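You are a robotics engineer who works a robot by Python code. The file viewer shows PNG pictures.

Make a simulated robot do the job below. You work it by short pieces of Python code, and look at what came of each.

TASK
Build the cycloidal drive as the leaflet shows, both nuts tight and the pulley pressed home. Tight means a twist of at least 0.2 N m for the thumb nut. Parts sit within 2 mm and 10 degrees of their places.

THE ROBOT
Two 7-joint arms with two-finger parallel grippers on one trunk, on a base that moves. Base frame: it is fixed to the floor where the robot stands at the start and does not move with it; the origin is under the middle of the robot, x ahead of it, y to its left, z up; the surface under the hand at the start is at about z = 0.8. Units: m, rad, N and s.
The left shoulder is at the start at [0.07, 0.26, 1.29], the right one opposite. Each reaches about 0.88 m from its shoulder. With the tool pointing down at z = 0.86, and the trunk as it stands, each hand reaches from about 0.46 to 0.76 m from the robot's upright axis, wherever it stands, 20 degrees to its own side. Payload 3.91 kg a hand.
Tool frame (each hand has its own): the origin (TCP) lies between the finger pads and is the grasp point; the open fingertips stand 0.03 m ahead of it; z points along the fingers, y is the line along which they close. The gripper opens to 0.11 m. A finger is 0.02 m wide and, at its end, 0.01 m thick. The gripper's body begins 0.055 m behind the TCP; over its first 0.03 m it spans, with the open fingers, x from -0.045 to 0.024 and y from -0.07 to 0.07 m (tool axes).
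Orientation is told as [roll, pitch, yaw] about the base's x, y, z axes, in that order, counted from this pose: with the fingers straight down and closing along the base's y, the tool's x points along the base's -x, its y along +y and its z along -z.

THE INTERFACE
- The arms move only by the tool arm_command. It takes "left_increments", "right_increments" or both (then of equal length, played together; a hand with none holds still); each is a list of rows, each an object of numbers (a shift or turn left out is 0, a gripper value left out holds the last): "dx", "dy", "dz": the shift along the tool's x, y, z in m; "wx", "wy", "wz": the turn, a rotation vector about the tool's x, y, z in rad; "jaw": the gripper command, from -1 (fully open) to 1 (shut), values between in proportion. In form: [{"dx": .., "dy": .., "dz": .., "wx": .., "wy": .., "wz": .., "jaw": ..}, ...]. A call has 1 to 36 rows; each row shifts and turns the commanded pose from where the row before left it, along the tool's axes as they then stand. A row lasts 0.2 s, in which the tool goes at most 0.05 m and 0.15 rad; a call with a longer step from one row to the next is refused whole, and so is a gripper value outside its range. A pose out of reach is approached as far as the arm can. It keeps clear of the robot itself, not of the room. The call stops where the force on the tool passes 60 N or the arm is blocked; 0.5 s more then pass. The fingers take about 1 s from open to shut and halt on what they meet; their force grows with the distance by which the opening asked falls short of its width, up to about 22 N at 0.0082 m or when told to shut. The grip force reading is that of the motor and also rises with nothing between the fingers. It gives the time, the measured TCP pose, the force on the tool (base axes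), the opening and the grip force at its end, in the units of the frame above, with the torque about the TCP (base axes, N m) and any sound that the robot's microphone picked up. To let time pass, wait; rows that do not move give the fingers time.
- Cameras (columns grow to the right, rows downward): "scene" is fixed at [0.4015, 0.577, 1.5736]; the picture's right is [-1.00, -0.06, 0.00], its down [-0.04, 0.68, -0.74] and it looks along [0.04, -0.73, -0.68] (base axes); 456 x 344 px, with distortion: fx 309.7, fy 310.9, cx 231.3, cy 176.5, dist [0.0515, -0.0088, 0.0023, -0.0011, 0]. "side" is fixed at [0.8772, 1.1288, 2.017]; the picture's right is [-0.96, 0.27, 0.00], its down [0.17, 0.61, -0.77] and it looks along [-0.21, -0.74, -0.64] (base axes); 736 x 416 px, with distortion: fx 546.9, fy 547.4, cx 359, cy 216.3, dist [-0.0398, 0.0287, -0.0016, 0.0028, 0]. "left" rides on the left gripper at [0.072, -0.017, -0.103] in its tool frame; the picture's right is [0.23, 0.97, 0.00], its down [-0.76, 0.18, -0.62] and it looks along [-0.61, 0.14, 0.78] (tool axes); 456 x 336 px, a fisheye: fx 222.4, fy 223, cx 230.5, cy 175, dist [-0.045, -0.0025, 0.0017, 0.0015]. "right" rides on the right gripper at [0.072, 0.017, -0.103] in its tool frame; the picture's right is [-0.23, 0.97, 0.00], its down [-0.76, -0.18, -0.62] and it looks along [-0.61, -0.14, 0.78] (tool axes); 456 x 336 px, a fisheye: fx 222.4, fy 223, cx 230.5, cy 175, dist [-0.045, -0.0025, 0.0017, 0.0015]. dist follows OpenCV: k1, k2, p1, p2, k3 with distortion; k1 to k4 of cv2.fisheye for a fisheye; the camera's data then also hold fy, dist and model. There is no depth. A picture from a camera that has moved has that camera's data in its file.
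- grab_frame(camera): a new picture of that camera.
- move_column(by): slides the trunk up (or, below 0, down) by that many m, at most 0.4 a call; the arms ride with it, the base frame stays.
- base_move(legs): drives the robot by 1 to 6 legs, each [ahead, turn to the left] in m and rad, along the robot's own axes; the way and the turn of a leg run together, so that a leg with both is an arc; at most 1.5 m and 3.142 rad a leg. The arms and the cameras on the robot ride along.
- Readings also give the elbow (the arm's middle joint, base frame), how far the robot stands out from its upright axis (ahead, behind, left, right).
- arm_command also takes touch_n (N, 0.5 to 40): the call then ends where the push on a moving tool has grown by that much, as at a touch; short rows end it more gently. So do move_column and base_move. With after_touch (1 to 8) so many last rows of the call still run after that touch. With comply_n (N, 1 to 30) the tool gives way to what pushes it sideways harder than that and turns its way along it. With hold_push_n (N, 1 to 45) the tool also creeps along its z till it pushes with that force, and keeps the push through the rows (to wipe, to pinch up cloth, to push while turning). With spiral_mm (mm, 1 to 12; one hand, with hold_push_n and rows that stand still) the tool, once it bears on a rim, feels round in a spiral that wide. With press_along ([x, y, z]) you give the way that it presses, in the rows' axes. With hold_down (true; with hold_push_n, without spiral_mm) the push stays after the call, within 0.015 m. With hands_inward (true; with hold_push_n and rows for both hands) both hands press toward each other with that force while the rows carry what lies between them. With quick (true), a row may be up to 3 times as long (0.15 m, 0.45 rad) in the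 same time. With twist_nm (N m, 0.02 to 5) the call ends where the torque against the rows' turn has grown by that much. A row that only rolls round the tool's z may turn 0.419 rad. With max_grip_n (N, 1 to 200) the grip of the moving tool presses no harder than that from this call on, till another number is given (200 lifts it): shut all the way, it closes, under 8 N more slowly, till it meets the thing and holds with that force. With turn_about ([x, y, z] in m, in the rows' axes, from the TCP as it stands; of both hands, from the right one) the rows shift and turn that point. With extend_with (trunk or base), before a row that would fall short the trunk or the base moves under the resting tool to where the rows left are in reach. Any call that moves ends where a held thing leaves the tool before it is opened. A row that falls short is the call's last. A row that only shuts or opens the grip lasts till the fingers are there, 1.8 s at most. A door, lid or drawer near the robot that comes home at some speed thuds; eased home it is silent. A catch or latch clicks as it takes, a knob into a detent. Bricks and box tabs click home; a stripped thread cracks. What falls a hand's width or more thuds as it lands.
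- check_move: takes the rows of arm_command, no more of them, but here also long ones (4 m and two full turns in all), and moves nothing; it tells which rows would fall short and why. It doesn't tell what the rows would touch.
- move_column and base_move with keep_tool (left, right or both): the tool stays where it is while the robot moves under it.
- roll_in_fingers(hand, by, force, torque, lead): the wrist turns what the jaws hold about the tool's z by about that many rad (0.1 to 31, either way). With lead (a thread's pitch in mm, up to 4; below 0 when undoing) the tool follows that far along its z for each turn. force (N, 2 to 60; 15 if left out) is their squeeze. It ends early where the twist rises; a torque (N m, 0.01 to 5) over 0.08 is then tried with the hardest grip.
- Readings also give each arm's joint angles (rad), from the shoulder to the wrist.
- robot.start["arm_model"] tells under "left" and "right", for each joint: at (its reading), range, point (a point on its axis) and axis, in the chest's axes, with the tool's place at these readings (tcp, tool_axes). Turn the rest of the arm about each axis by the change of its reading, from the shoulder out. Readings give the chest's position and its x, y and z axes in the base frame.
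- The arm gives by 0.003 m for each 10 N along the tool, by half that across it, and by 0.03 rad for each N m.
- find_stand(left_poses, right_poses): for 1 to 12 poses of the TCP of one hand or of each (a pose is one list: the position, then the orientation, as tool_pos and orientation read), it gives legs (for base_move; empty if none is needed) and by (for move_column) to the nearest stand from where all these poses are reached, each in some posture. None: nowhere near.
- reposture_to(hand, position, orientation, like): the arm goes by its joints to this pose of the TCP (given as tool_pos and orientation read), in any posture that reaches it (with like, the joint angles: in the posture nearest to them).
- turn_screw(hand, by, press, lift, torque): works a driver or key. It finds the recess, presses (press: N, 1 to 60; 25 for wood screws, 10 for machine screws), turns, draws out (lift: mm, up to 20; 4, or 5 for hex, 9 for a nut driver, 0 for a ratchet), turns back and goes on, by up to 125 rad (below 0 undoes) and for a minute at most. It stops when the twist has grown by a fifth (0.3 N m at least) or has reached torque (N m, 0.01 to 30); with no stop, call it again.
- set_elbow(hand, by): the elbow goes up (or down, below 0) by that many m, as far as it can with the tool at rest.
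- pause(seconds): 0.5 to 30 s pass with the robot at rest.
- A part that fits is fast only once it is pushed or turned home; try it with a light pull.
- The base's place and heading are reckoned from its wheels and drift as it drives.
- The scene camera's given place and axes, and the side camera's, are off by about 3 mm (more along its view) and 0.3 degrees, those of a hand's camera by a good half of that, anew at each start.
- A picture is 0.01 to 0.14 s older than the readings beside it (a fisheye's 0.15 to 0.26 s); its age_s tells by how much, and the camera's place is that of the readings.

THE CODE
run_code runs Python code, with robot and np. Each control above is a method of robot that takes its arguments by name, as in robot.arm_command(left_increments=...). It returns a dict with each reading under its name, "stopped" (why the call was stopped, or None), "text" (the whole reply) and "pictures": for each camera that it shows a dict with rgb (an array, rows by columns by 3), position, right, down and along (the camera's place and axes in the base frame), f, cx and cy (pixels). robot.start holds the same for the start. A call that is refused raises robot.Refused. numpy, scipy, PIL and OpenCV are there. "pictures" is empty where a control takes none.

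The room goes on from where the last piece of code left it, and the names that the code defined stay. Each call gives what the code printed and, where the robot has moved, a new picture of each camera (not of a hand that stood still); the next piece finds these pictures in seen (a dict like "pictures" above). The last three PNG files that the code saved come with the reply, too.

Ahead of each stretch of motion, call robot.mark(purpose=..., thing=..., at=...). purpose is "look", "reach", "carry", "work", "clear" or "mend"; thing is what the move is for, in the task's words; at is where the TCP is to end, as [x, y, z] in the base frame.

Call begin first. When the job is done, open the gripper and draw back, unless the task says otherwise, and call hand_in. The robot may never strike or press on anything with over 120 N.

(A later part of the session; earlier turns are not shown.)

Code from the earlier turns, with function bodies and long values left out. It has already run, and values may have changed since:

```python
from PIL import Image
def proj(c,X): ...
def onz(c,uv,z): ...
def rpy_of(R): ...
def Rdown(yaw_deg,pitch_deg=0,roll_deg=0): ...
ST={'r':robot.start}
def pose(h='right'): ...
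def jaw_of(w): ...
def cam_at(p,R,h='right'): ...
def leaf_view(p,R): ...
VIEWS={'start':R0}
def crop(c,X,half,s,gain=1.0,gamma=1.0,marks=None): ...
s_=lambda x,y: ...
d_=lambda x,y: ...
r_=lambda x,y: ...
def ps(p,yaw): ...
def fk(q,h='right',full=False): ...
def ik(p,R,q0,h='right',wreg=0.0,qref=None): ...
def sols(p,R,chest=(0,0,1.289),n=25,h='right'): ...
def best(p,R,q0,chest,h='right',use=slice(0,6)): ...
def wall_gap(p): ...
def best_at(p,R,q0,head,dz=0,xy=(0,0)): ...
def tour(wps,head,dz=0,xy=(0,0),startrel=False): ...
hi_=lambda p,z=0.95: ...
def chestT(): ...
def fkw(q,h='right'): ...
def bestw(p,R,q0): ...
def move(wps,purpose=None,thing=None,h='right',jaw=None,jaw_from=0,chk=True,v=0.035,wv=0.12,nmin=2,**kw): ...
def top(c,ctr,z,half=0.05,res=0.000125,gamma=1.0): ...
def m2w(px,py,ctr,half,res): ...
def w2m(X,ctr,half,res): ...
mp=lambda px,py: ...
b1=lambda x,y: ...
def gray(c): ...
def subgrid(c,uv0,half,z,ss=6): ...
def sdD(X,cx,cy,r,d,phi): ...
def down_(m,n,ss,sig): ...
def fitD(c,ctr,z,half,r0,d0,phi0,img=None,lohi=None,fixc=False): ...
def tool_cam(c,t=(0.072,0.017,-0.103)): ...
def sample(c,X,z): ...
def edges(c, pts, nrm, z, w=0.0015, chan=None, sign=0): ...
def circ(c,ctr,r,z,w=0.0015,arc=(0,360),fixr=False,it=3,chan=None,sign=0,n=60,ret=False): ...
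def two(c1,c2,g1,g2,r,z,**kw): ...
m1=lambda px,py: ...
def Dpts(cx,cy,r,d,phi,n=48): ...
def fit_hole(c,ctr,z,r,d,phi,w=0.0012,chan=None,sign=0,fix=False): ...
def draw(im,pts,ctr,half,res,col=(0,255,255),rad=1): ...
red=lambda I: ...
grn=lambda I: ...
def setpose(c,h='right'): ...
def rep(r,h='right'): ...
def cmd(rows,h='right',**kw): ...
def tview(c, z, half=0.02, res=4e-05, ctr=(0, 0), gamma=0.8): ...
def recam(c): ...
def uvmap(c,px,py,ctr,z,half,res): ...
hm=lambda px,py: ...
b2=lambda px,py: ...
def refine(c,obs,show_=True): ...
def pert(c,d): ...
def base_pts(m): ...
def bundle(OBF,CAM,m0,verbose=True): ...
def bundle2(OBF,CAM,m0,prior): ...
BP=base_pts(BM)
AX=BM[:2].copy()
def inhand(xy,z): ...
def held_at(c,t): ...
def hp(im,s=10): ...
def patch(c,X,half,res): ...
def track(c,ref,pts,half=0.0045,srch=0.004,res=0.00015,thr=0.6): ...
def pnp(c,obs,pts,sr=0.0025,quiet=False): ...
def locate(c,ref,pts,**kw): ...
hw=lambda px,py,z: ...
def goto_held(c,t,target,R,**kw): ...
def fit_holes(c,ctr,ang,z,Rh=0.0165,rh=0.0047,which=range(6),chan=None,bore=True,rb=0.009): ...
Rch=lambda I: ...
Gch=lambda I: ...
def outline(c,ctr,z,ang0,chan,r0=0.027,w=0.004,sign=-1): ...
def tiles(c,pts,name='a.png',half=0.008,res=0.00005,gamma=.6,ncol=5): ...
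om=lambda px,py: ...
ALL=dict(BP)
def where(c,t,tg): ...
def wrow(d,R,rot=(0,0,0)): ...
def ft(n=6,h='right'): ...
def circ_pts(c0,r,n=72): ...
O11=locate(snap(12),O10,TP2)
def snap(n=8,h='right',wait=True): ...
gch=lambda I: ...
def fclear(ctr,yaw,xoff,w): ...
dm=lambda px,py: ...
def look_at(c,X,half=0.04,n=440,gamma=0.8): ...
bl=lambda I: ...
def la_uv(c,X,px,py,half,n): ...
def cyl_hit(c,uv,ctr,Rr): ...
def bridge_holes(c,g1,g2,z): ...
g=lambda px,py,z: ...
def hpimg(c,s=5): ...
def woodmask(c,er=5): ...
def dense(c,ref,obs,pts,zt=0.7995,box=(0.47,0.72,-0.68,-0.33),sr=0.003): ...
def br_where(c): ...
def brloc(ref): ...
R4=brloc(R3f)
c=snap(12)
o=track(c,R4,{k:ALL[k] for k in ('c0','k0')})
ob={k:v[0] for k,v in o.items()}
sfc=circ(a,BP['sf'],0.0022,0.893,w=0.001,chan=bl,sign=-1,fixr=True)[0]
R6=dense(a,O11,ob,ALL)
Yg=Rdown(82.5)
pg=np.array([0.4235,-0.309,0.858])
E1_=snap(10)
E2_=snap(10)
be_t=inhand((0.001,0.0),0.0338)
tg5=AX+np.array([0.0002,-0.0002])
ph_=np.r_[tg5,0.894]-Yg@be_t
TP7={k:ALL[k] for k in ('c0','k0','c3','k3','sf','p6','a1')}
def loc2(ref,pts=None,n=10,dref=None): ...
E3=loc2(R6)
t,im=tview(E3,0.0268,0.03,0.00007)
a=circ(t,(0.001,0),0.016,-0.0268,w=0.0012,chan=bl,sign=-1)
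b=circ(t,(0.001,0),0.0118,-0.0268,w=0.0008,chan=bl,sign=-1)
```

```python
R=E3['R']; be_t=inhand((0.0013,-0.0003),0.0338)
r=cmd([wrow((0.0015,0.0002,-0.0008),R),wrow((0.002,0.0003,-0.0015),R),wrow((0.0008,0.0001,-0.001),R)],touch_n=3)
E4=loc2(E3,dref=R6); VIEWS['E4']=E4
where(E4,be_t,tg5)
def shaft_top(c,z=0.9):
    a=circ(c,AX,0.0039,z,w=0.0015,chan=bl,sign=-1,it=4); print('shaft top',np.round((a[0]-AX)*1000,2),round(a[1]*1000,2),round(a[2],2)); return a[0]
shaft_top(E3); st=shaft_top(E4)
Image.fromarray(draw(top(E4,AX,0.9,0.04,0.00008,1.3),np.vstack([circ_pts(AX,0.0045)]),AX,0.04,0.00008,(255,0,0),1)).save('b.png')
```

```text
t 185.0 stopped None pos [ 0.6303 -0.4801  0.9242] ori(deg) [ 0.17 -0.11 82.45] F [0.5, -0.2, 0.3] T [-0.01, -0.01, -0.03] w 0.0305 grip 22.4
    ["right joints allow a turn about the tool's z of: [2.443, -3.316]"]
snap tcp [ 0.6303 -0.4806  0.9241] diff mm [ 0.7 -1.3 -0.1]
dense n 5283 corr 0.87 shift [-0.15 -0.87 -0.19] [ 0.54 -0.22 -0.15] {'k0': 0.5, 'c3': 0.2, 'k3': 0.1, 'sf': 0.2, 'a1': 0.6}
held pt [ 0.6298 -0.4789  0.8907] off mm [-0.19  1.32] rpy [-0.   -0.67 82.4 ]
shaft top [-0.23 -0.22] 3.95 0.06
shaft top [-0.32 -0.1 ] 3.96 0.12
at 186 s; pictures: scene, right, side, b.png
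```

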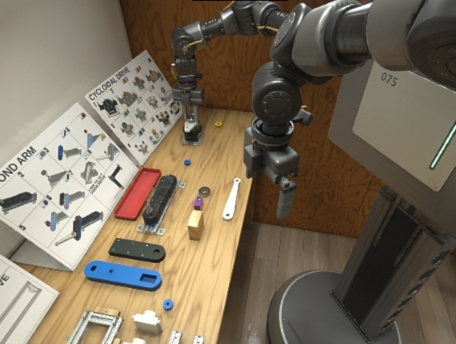

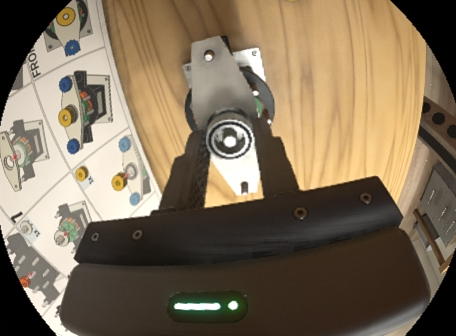

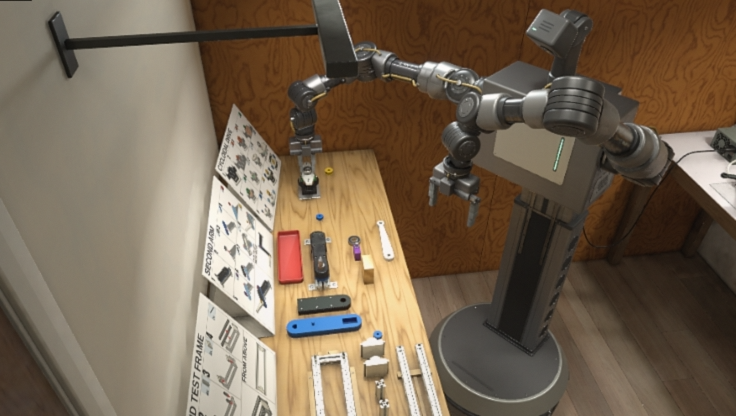

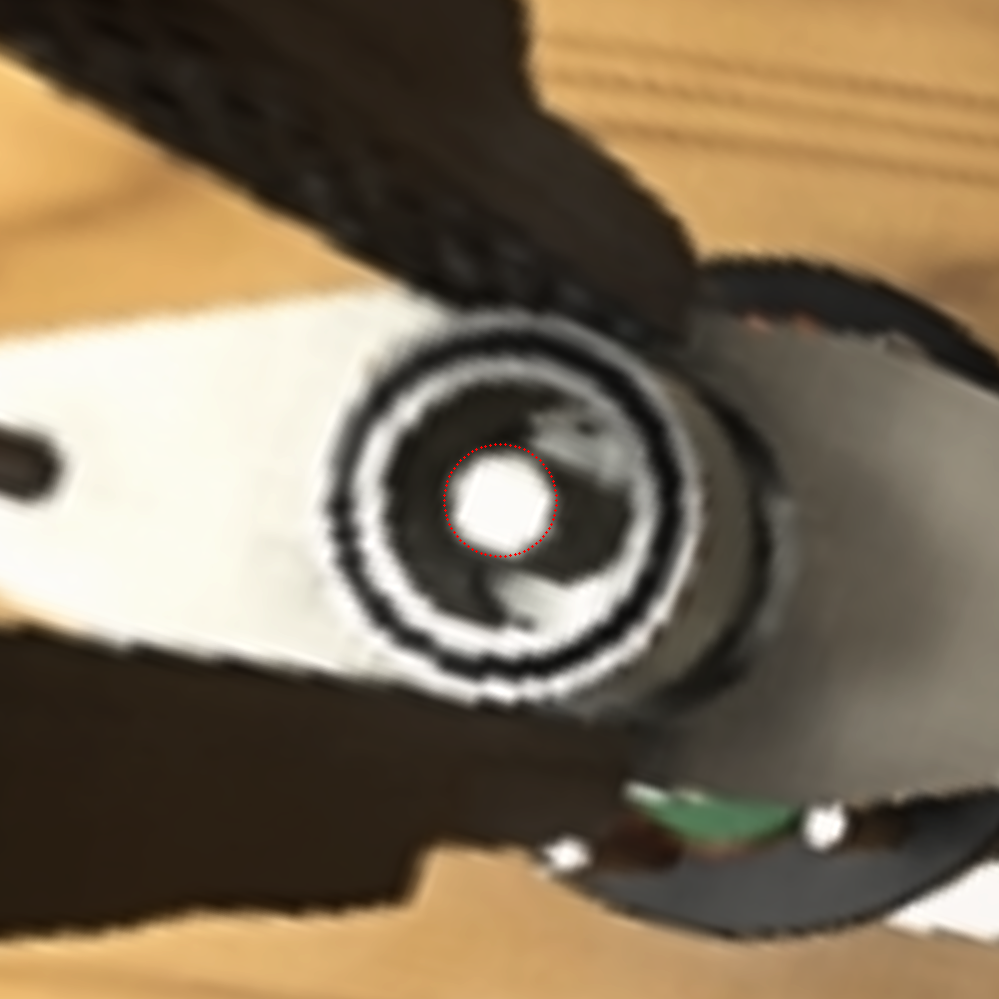

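```python
R=E4['R']
robot.mark(purpose='work',thing='bearing',at=[0.630,-0.481,0.911])
r=cmd([wrow((-0.0002,-0.001,-0.0005),R)]+[wrow((0,0,-0.0007),R)]*6+[wrow((0,0,-0.001),R)]*13,touch_n=4)
E5=loc2(E4,dref=R6); VIEWS['E5']=E5
where(E5,be_t,tg5); st=shaft_top(E5)
Image.fromarray(top(E5,AX,0.885,0.04,0.00008,1.1)).save('b.png')
```

```text
t 187.6 stopped stopped in row 8 (right hand): the force on the tool changed by as much as was asked; the commanded pose now lies on the row's line, as far along as the tool got pos [ 0.631  -0.4808  0.9236] ori(deg) [ 0.11 -0.11 82.56] F [-0.7, -0.2, 0.3] T [-0.03, 0.0, -0.02] w 0.0305 grip 22.4
    ["right joints allow a turn about the tool's z of: [2.443, -3.316]", "stopped in row 8 (right hand): the force on the tool changed by as much as was asked; the commanded pose now lies on the row's line, as far along as the tool got"]
snap tcp [ 0.631  -0.4814  0.9236] diff mm [-0.1 -1.3  0. ]
dense n 5365 corr 0.84 shift [-0.05 -0.25  0.07] [ 0.17 -0.03 -0.07] {'c0': 0.0, 'k0': 0.1, 'c3': 0.2, 'k3': 0.2, 'sf': 0.2, 'p6': 0.1, 'a1': 0.1}
held pt [ 0.6305 -0.4804  0.8897] off mm [ 0.48 -0.19] rpy [-0.02 -0.8  82.37]
shaft top [-0.14  0.2 ] 4.06 0.12
at 188 s; pictures: scene, side, b.png
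```

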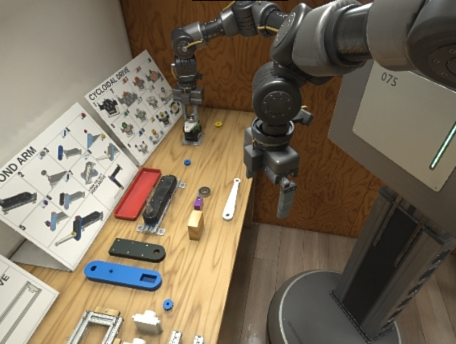

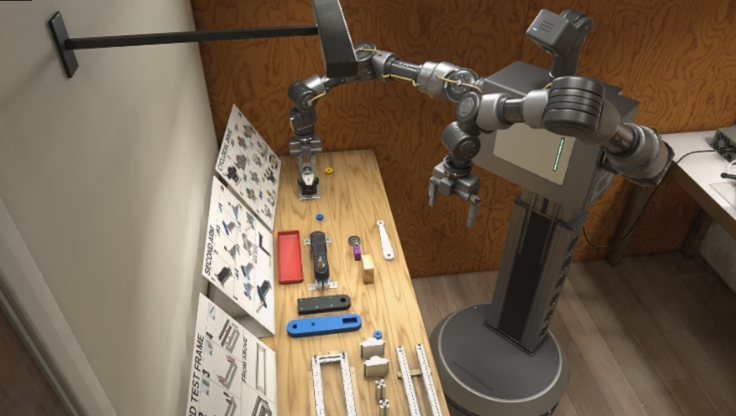

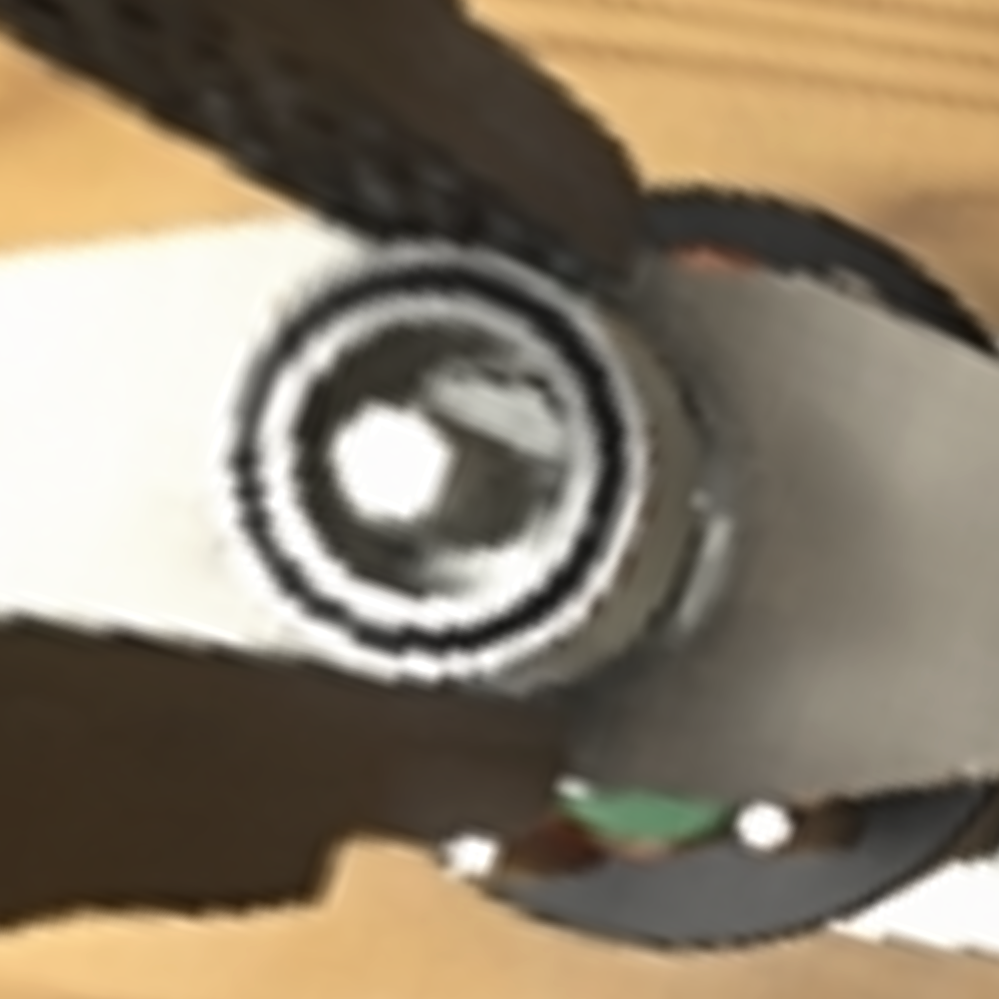

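```python
R=E5['R']
r=cmd([wrow((-0.0002,-0.00005,0),R)]*6+[{}]*8,hold_push_n=3)
E6=loc2(E5,dref=R6); VIEWS['E6']=E6
where(E6,be_t,tg5)
Image.fromarray(top(E6,AX,0.885,0.04,0.00008,1.1)).save('b.png')
```

```text
t 191.0 stopped None pos [ 0.6303 -0.4808  0.9246] ori(deg) [ 0.   -0.11 82.56] F [0.8, -0.9, 2.7] T [0.04, -0.04, -0.02] w 0.0305 grip 21.8
    ['right_mean force: [1.12, 0.06, 3.32]', "right joints allow a turn about the tool's z of: [2.443, -3.316]"]
snap tcp [ 0.6297 -0.4814  0.9236] diff mm [-0.8 -1.1 -1.5]
dense n 5328 corr 0.85 shift [-0.09 -0.07 -0.41] [ 0.09 -0.13 -0.16] {'c0': 0.4, 'k0': 0.2, 'c3': 0.2, 'k3': 0.1, 'sf': 0.5, 'p6': 0.4, 'a1': 0.3}
held pt [ 0.629  -0.4796  0.8897] off mm [-0.98  0.59] rpy [-0.17 -0.89 82.4 ]
at 192 s; pictures: scene, side, b.png
```

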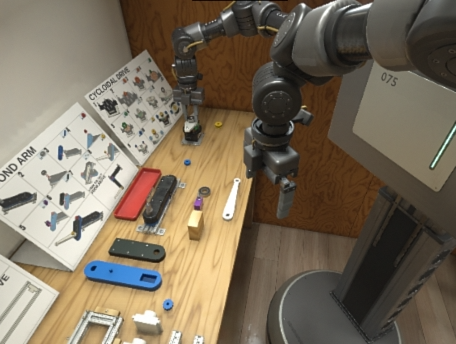

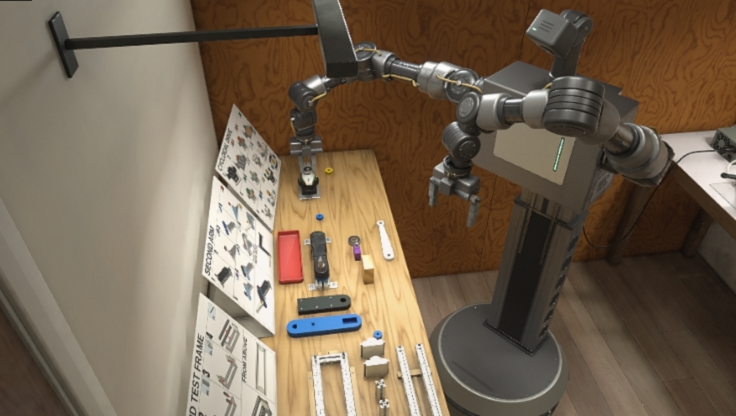

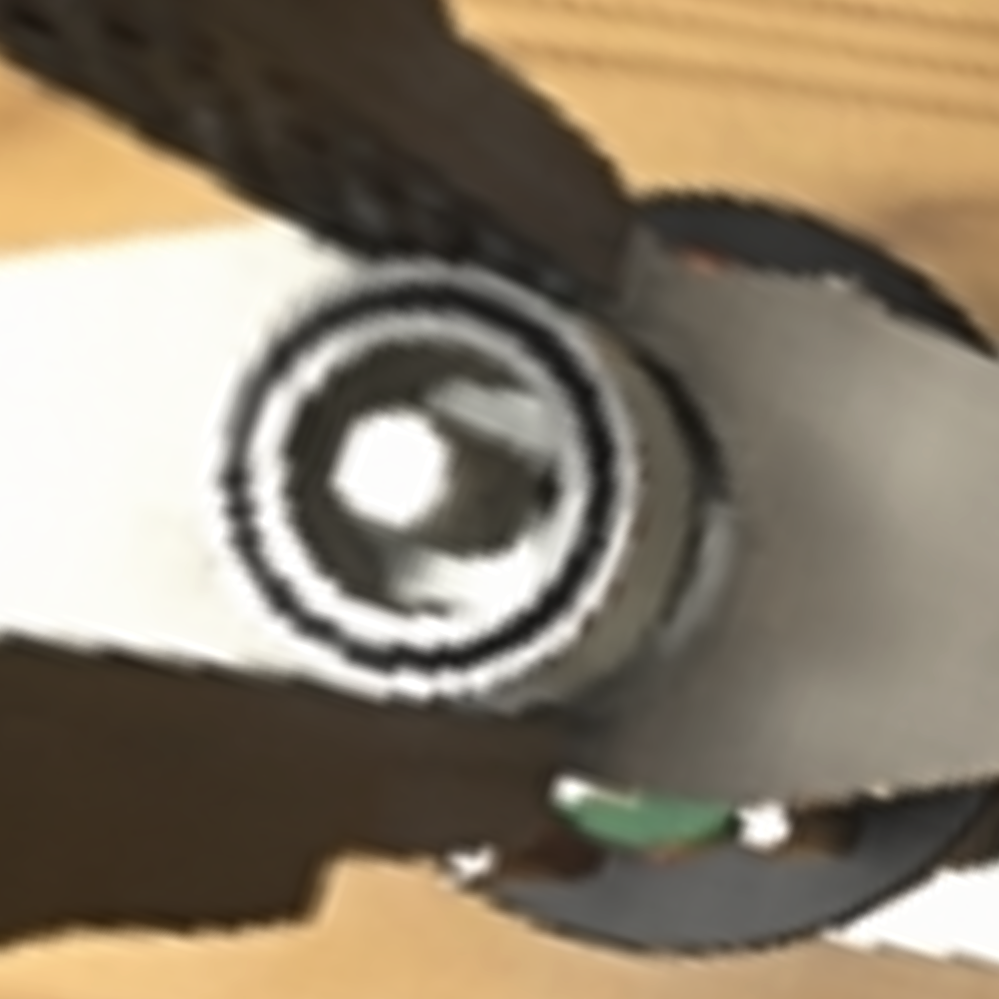

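```python
st=shaft_top(E6,0.9017)
R=E6['R']
r=cmd([wrow((0.00015,-0.0003,0),R)]*4+[{}]*2,hold_push_n=3)
if r['right_tool_pos'][2]>0.921: r=cmd([{}]*3,hold_push_n=6,spiral_mm=2.5)
E7=loc2(E6,dref=R6); VIEWS['E7']=E7
where(E7,be_t,tg5)
Image.fromarray(top(E7,AX,0.885,0.04,0.00008,1.1)).save('b.png')
```

```text
shaft top [-1.14 -0.81] 3.95 0.1
t 193.2 stopped None pos [ 0.6301 -0.4827  0.9185] ori(deg) [ 0.17 -0.11 82.56] F [-0.6, 1.7, 0.4] T [0.06, 0.05, 0.0] w 0.0305 grip 22.1
    ['right_mean force: [-1.27, 1.94, 0.63]', "right joints allow a turn about the tool's z of: [2.443, -3.316]"]
snap tcp [ 0.6303 -0.4824  0.9186] diff mm [0.4 0.7 0.7]
dense n 5267 corr 0.86 shift [ 0.11 -0.38  0.04] [ 0.23  0.05 -0.13] {'c0': 0.2, 'k0': 0.1, 'c3': 0.3, 'k3': 0.1, 'sf': 1.0, 'p6': 0.7, 'a1': 0.1}
held pt [ 0.6293 -0.4807  0.884 ] off mm [-0.68 -0.54] rpy [-0.07 -0.86 82.38]
at 194 s; pictures: scene, right, side, b.png
```

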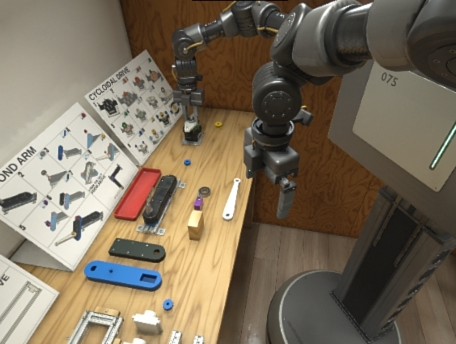

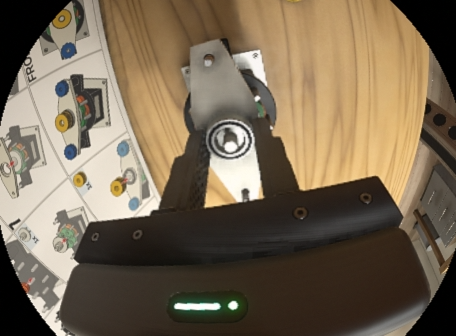

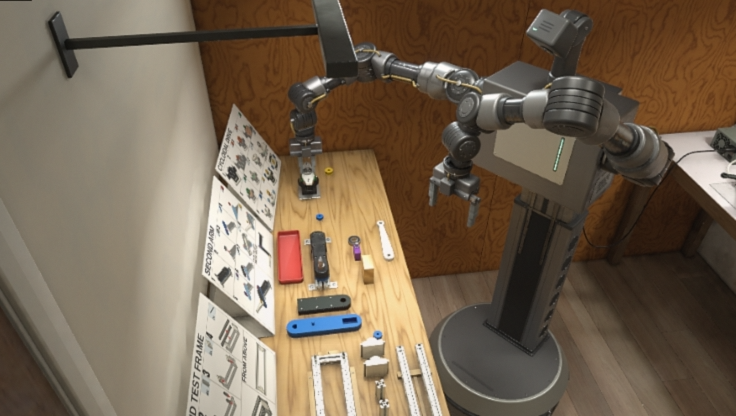

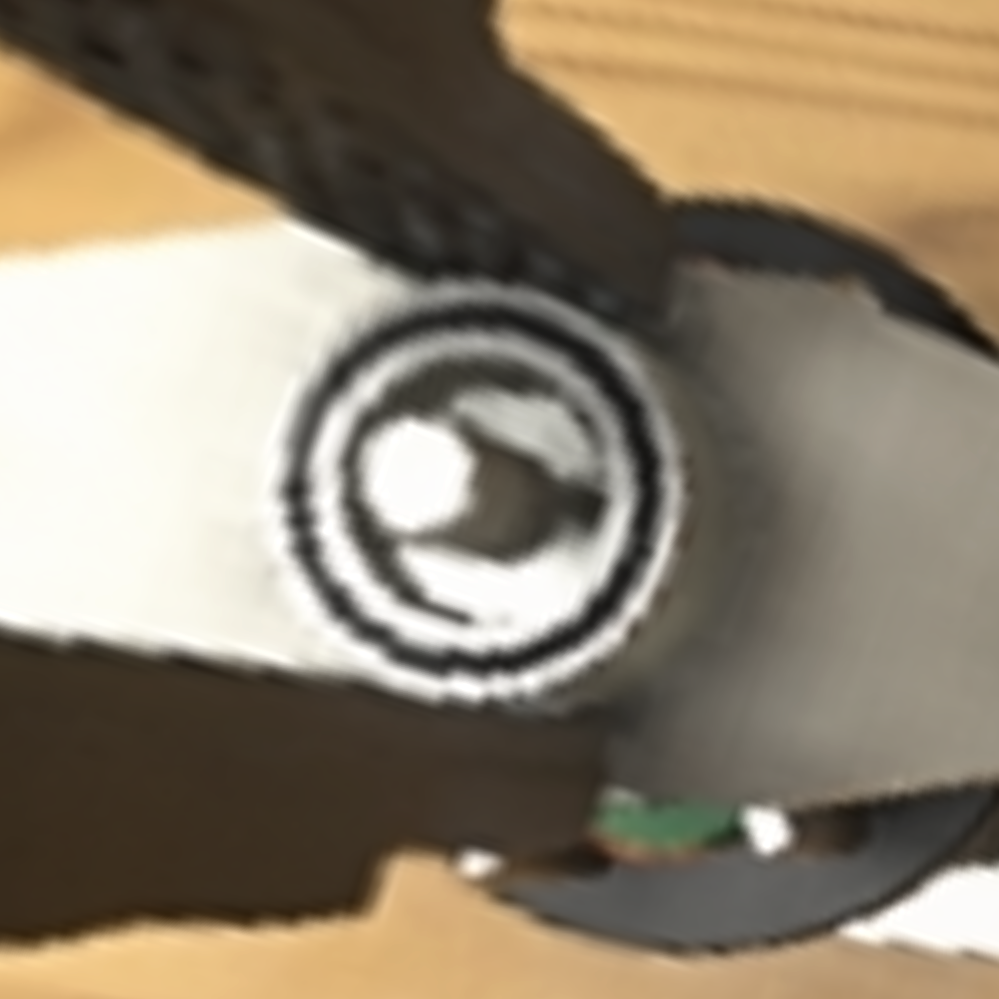

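```python
for k in ('E3','E4','E5','E6','E7'):
    c=VIEWS[k]; g=onz(c,uvmap(c,*{'E7':(415,475)}.get(k,(390,465)),AX,0.885,0.04,0.00008),0.899)[0]
    a=circ(c,g,0.0039,0.899,w=0.0015,chan=bl,sign=-1,it=4); uv=proj(c,np.r_[a[0],0.899])[0]
    print(k,'r %.2f'%(a[1]*1000),[(z,np.round((onz(c,uv,z)[0][:2]-AX)*1000,2).tolist()) for z in (0.896,0.898,0.900,0.902)],'bearing',np.round((held_at(c,inhand((0.0013,-0.0003),0.0268))[:2]-AX)*1000,2))
t,im=tview(E7,0.0268,0.03,0.00007); t2,im2=tview(E6,0.0268,0.03,0.00007)
Image.fromarray(np.hstack([im2,im])).save('a.png')
print(circ(t,(0.001,0),0.0123,-0.0268,w=0.0008,chan=bl,sign=-1),circ(t2,(0.001,0),0.0123,-0.0268,w=0.0008,chan=bl,sign=-1))
```

```text
E3 r 3.98 [(0.896, [0.73, 1.96]), (0.898, [0.25, 0.87]), (0.9, [-0.23, -0.22]), (0.902, [-0.71, -1.3])] bearing [-4.4 -0.5]
E4 r 4.00 [(0.896, [0.53, 2.1]), (0.898, [0.1, 1.0]), (0.9, [-0.32, -0.1]), (0.902, [-0.74, -1.2])] bearing [0.   1.04]
E5 r 4.10 [(0.896, [0.7, 2.49]), (0.898, [0.28, 1.35]), (0.9, [-0.14, 0.2]), (0.902, [-0.56, -0.94])] bearing [ 0.67 -0.48]
E6 r 4.04 [(0.896, [0.12, 2.43]), (0.898, [-0.32, 1.29]), (0.9, [-0.76, 0.16]), (0.902, [-1.2, -0.98])] bearing [-0.82  0.28]
E7 r 4.06 [(0.896, [-0.39, 0.38]), (0.898, [-0.83, -0.79]), (0.9, [-1.27, -1.96]), (0.902, [-1.72, -3.14])] bearing [-0.5  -0.84]
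(array([ 0.0011, -0.0003]), np.float64(0.012353102261898306), 0.12159869065731554) (array([ 0.0011, -0.0003]), np.float64(0.012352367026064827), 0.12199391584391563)
at 194 s; pictures: a.png
```

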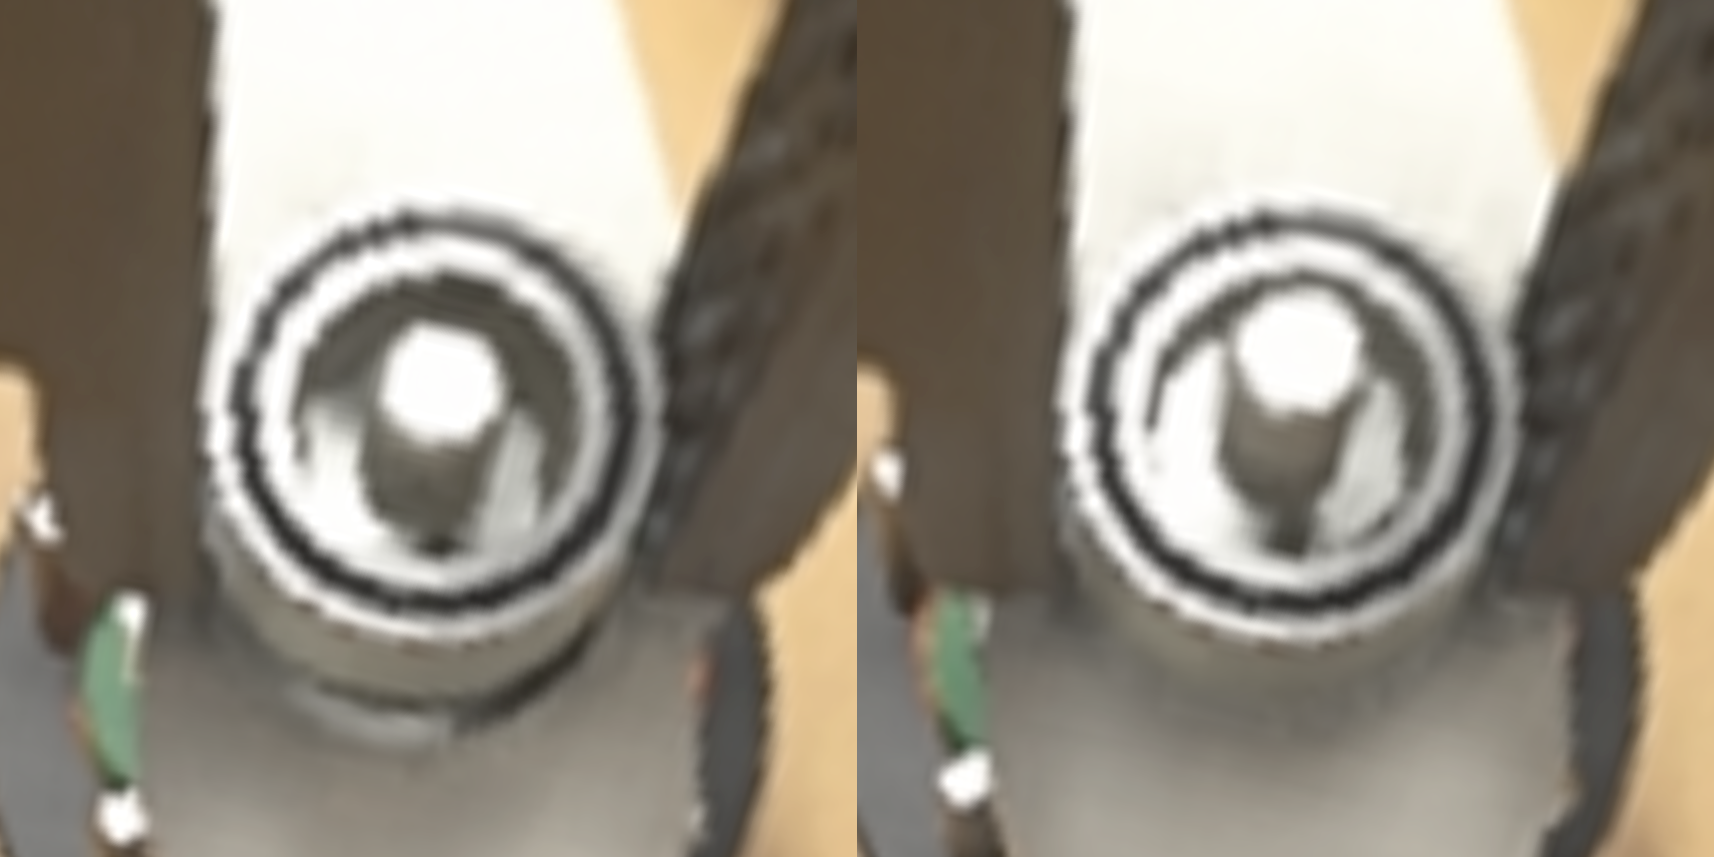

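```python
import inspect
from PIL import Image
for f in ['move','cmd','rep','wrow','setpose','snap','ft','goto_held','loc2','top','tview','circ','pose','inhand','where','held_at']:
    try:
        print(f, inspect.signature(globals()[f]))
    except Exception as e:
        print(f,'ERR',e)
c=snap(3)
print(c['tcp'], rpy_of(c['R']))
Image.fromarray(np.clip(c['rgb'],0,255).astype(np.uint8)).resize((1368,1008),Image.BICUBIC).save('cur.png')
print(ST.keys() if hasattr(ST,'keys') else ST)
```

```text
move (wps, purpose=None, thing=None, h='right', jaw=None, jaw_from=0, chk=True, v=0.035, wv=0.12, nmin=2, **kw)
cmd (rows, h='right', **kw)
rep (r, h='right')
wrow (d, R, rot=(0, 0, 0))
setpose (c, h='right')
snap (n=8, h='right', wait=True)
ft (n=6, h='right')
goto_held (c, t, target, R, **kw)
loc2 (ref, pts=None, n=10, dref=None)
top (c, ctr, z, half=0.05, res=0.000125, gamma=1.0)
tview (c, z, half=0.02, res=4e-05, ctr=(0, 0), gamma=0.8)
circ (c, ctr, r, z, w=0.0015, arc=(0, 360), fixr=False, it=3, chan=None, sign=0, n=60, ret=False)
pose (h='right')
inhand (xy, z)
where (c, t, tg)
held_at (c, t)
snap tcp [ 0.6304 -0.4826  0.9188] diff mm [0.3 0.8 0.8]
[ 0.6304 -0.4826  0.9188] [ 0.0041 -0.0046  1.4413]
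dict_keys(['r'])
at 194 s; pictures: scene, side, cur.png
```

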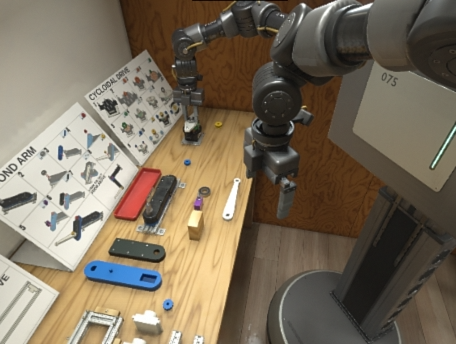

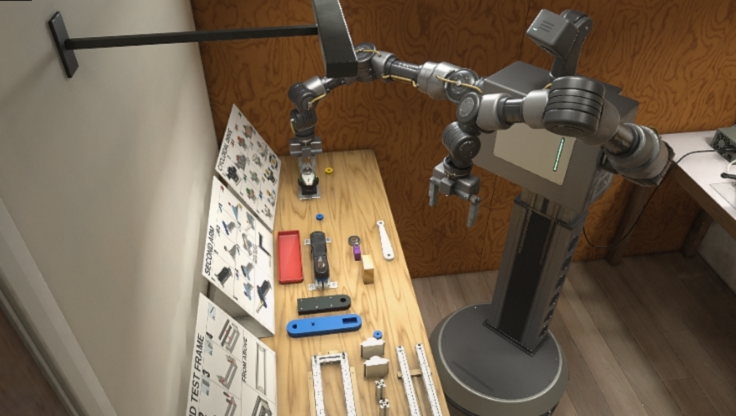

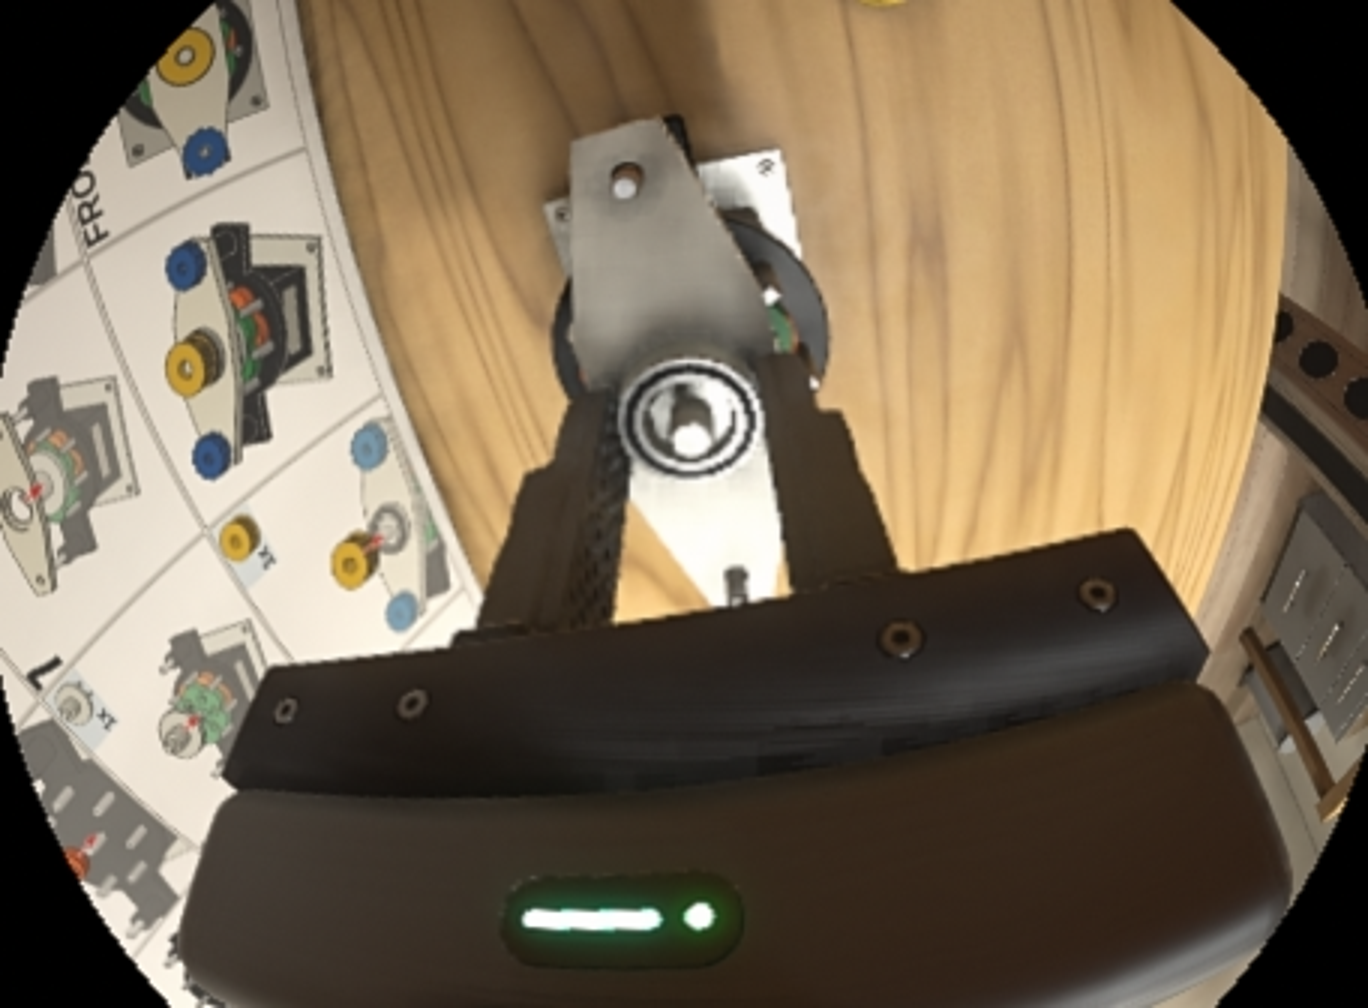

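```python
print(ft(6))
p,R=pose()[:2] if isinstance(pose(),tuple) else (None,None)
print(p)
robot.mark(purpose='work',thing='bearing',at=[0.6302,-0.4822,0.9125])
R=c['R']
rows=[wrow(np.array([0.0,0.0004,-0.0008]),R)]+[wrow(np.array([0,0,-0.001]),R) for i in range(6)]
r=cmd(rows,touch_n=4)
print(r['text'])
print(ft(6))
E8=snap(8)
```

```text
F [-0.8     2.3     0.4167] T [ 0.0883  0.005  -0.02  ] +- [0.0028 0.0051 0.0085]
(array([-0.8   ,  2.3   ,  0.4167]), array([ 0.0883,  0.005 , -0.02  ]))
[ 0.6302 -0.4831  0.9183]
t 198.9 stopped stopped in row 4 (right hand): the force on the tool changed by as much as was asked; the commanded pose now lies on the row's line, as far along as the tool got pos [ 0.6305 -0.4821  0.9173] ori(deg) [ 0.11 -0.11 82.51] F [-0.6, 2.0, 0.9] T [0.0, 0.0, -0.02] w 0.0305 grip 21.8
    ["right joints allow a turn about the tool's z of: [2.443, -3.316]", "stopped in row 4 (right hand): the force on the tool changed by as much as was asked; the commanded pose now lies on the row's line, as far along as the tool got"]
time_s: 198.9
left_tool_pos: [0.3605, 0.1401, 1.153]
left_orientation: [0.0, 0.002, 0.527]
left_ft_force: [-0.1, 0.2, -0.5]
left_torque: [0.03, 0.0, -0.02]
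left_width: 0.1101
left_finger_force: 0.0
left_joint angles: [2.241, -0.162, -1.876, 1.871, -0.965, 0.511, -2.625]
left_elbow: [0.2303, 0.3306, 1.5102]
right_tool_pos: [0.6305, -0.4821, 0.9173]
right_orientation: [0.002, -0.002, 1.44]
right_ft_force: [-0.6, 2.0, 0.9]
right_torque: [0.0, 0.0, -0.02]
right_width: 0.0305
right_finger_force: 21.8
right_joint angles: [0.696, 1.546, -1.094, 1.288, -1.185, 0.091, 0.414]
right_elbow: [0.4126, -0.4979, 1.2682]
right joints allow a turn about the tool's z of: [2.443, -3.316]
trunk travel left (down, up): [-0.799, 0.141]
robot x, y, heading: [0.0001, 0.0, 0.531]
stands out: [0.44, 0.284, 0.325, 0.805]
chest position: [0.0006, -0.0003, 1.2889]
chest axes: [[0.8638, 0.5039, -0.0001], [-0.5039, 0.8638, 0.0001], [0.0001, 0.0, 1.0]]
stopped in row 4 (right hand): the force on the tool changed by as much as was asked; the commanded pose now lies on the row's line, as far along as the tool got
F [-0.5  0.5  0.8] T [ 0.015  -0.005   0.0033] +- [0.0112 0.0094 0.0115]
(array([-0.5,  0.5,  0.8]), array([ 0.015 , -0.005 ,  0.0033]))
snap tcp [ 0.63   -0.4822  0.9172] diff mm [-1.1 -0.5 -0.1]
at 203 s; pictures: scene, side
```

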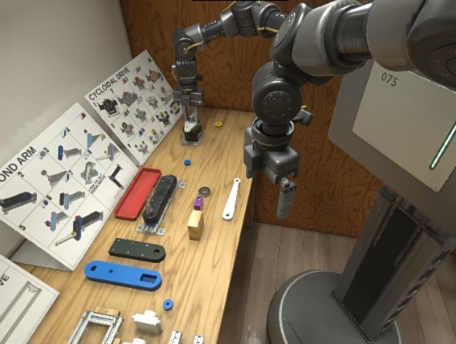

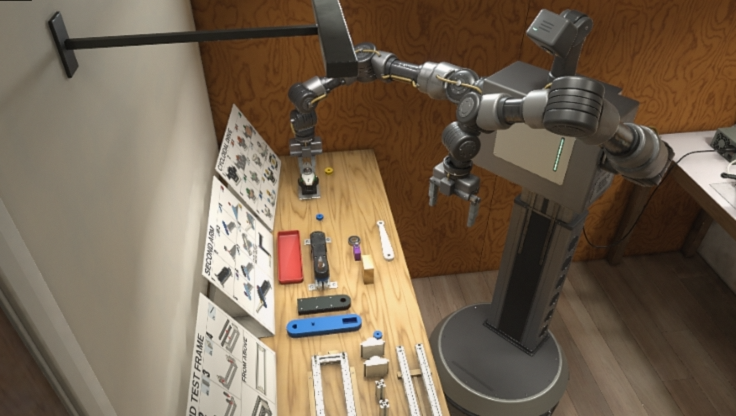

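```python
def crop(c,box,s=6,g=1.0):
    im=np.clip(c['rgb'],0,255)/255.
    im=(im**g*255).astype(np.uint8)
    x0,y0,x1,y1=box
    return Image.fromarray(im[y0:y1,x0:x1]).resize(((x1-x0)*s,(y1-y0)*s),Image.LANCZOS)
box=(180,90,285,210)
ims=[crop(VIEWS[k] if k in VIEWS else globals()[k],box) for k in ['E6','E7']]+[crop(E8,box)]
W=sum(i.width for i in ims);o=Image.new('RGB',(W,ims[0].height));x=0
for i in ims: o.paste(i,(x,0));x+=i.width
o.save('cmp.png')
print(VIEWS.keys())
for k in ['E6','E7']:
    print(k,globals()[k]['tcp'])
E8f=loc2(E7,dref=R6)
print(E8f['tcp'],held_at(E8f,be_t))
```

```text
dict_keys(['start', 'leaf', 'leaf2', 'leaf3', 'B1', 'B2', 'C1', 'C2', 'C3', 'C4', 'H1', 'H2', 'H3', 'H4', 'H5', 'H6', 'O1', 'O2', 'O3', 'O4', 'O5', 'O6', 'O7', 'O8', 'O9', 'O10', 'O11', 'G1', 'G2', 'G3', 'G4', 'G5', 'G6', 'D2', 'D3', 'D4', 'D5', 'D6', 'D7', 'D8', 'K1', 'K2', 'K3', 'K4', 'K5', 'K6', 'K7', 'K8', 'K9', 'R1', 'R2', 'R3', 'R4', 'R5', 'R6', 'E1', 'E2', 'E3', 'E4', 'E5', 'E6', 'E7'])
E6 [ 0.6284 -0.4814  0.9235]
E7 [ 0.6288 -0.4825  0.9178]
snap tcp [ 0.63   -0.4822  0.9172] diff mm [-1.1 -0.5 -0.1]
dense n 5264 corr 0.87 shift [ 0.07 -0.05  0.06] [ 0.05 -0.07 -0.16] {'c0': 0.0, 'k0': 0.1, 'c3': 0.1, 'k3': 0.1, 'sf': 0.1, 'p6': 0.3, 'a1': 0.2}
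[ 0.6287 -0.4824  0.9169] [ 0.6293 -0.4807  0.8831]
at 203 s; pictures: scene, side, cmp.png
```

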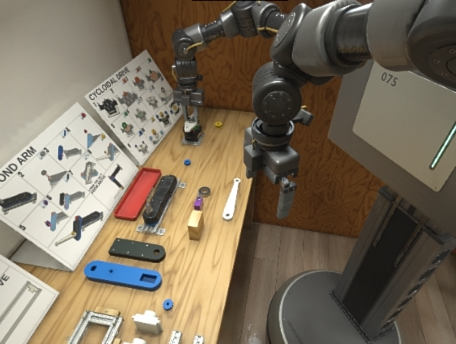

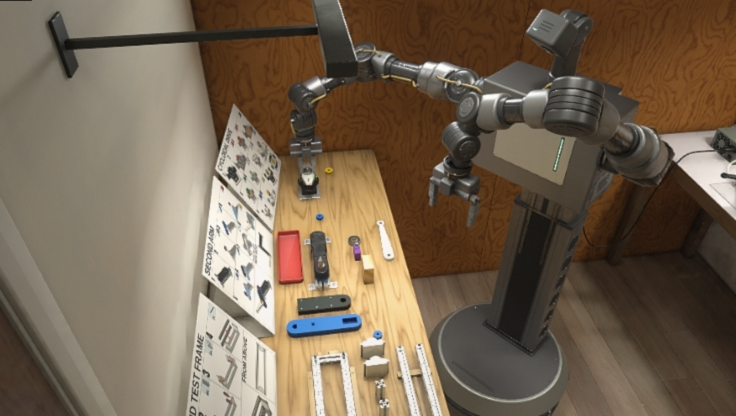

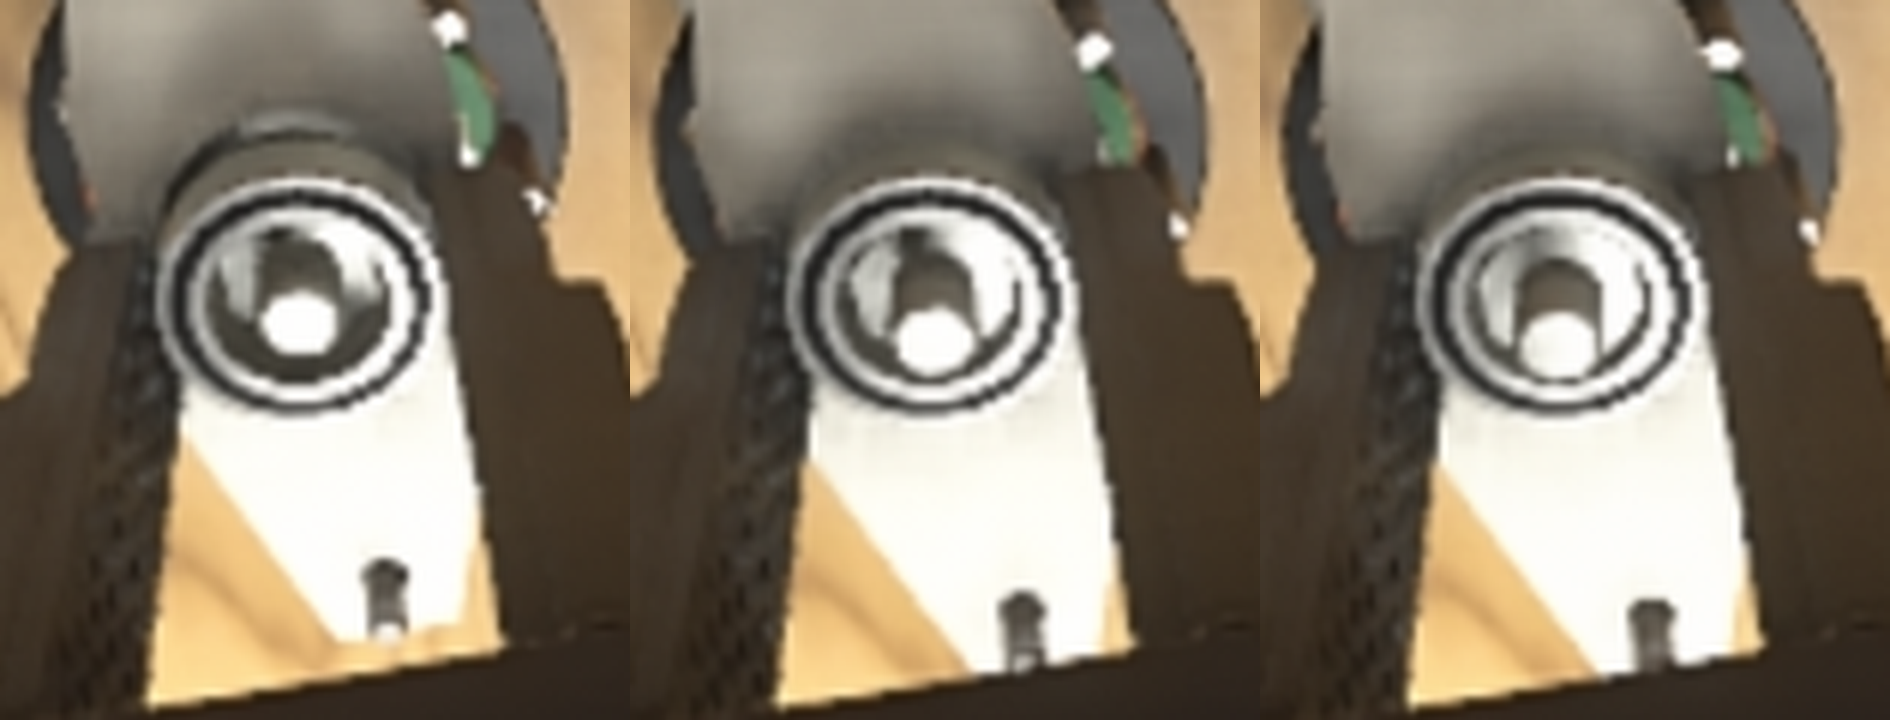

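```python
R=E8['R']
robot.mark(purpose='work',thing='bearing',at=[0.6303,-0.4820,0.9125])
rows=[wrow(np.zeros(3),R)]*3+[wrow(np.array([0.0002,0.0001,0]),R)]*2+[wrow(np.zeros(3),R)]*3
r=cmd(rows,hold_push_n=5)
print(ft(6))
E9=snap(8)
E9f=loc2(E7,dref=R6)
print(E9f['tcp'],held_at(E9f,be_t))
ims=[crop(E7,box),crop(E8,box),crop(E9,box)]
def hcat(ims,name):
    W=sum(i.width for i in ims);o=Image.new('RGB',(W,max(i.height for i in ims)));x=0
    for i in ims: o.paste(i,(x,0));x+=i.width
    o.save(name)
hcat(ims,'cmp.png')
```

```text
t 204.8 stopped None pos [ 0.6305 -0.482   0.9172] ori(deg) [-0.06 -0.06 82.51] F [-0.8, 1.0, 4.9] T [-0.03, 0.02, -0.01] w 0.0305 grip 22.0
    ['right_mean force: [-0.15, 0.84, 4.89]', "right joints allow a turn about the tool's z of: [2.443, -3.316]"]
F [-0.3     0.7     4.7167] T [-0.0283  0.02    0.0017] +- [0.0064 0.0067 0.0119]
(array([-0.3   ,  0.7   ,  4.7167]), array([-0.0283,  0.02  ,  0.0017]))
snap tcp [ 0.63   -0.4821  0.9171] diff mm [-1.  -0.5 -0.2]
snap tcp [ 0.63   -0.4821  0.9171] diff mm [-1.  -0.4 -0.2]
dense n 5262 corr 0.87 shift [-0.01 -0.08  0.14] [ 0.1  -0.15 -0.1 ] {'c0': 0.1, 'k0': 0.0, 'c3': 0.3, 'k3': 0.2, 'sf': 0.1, 'p6': 0.4, 'a1': 0.2}
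[ 0.6288 -0.4823  0.9168] [ 0.6293 -0.4807  0.883 ]
at 209 s; pictures: scene, side, cmp.png
```

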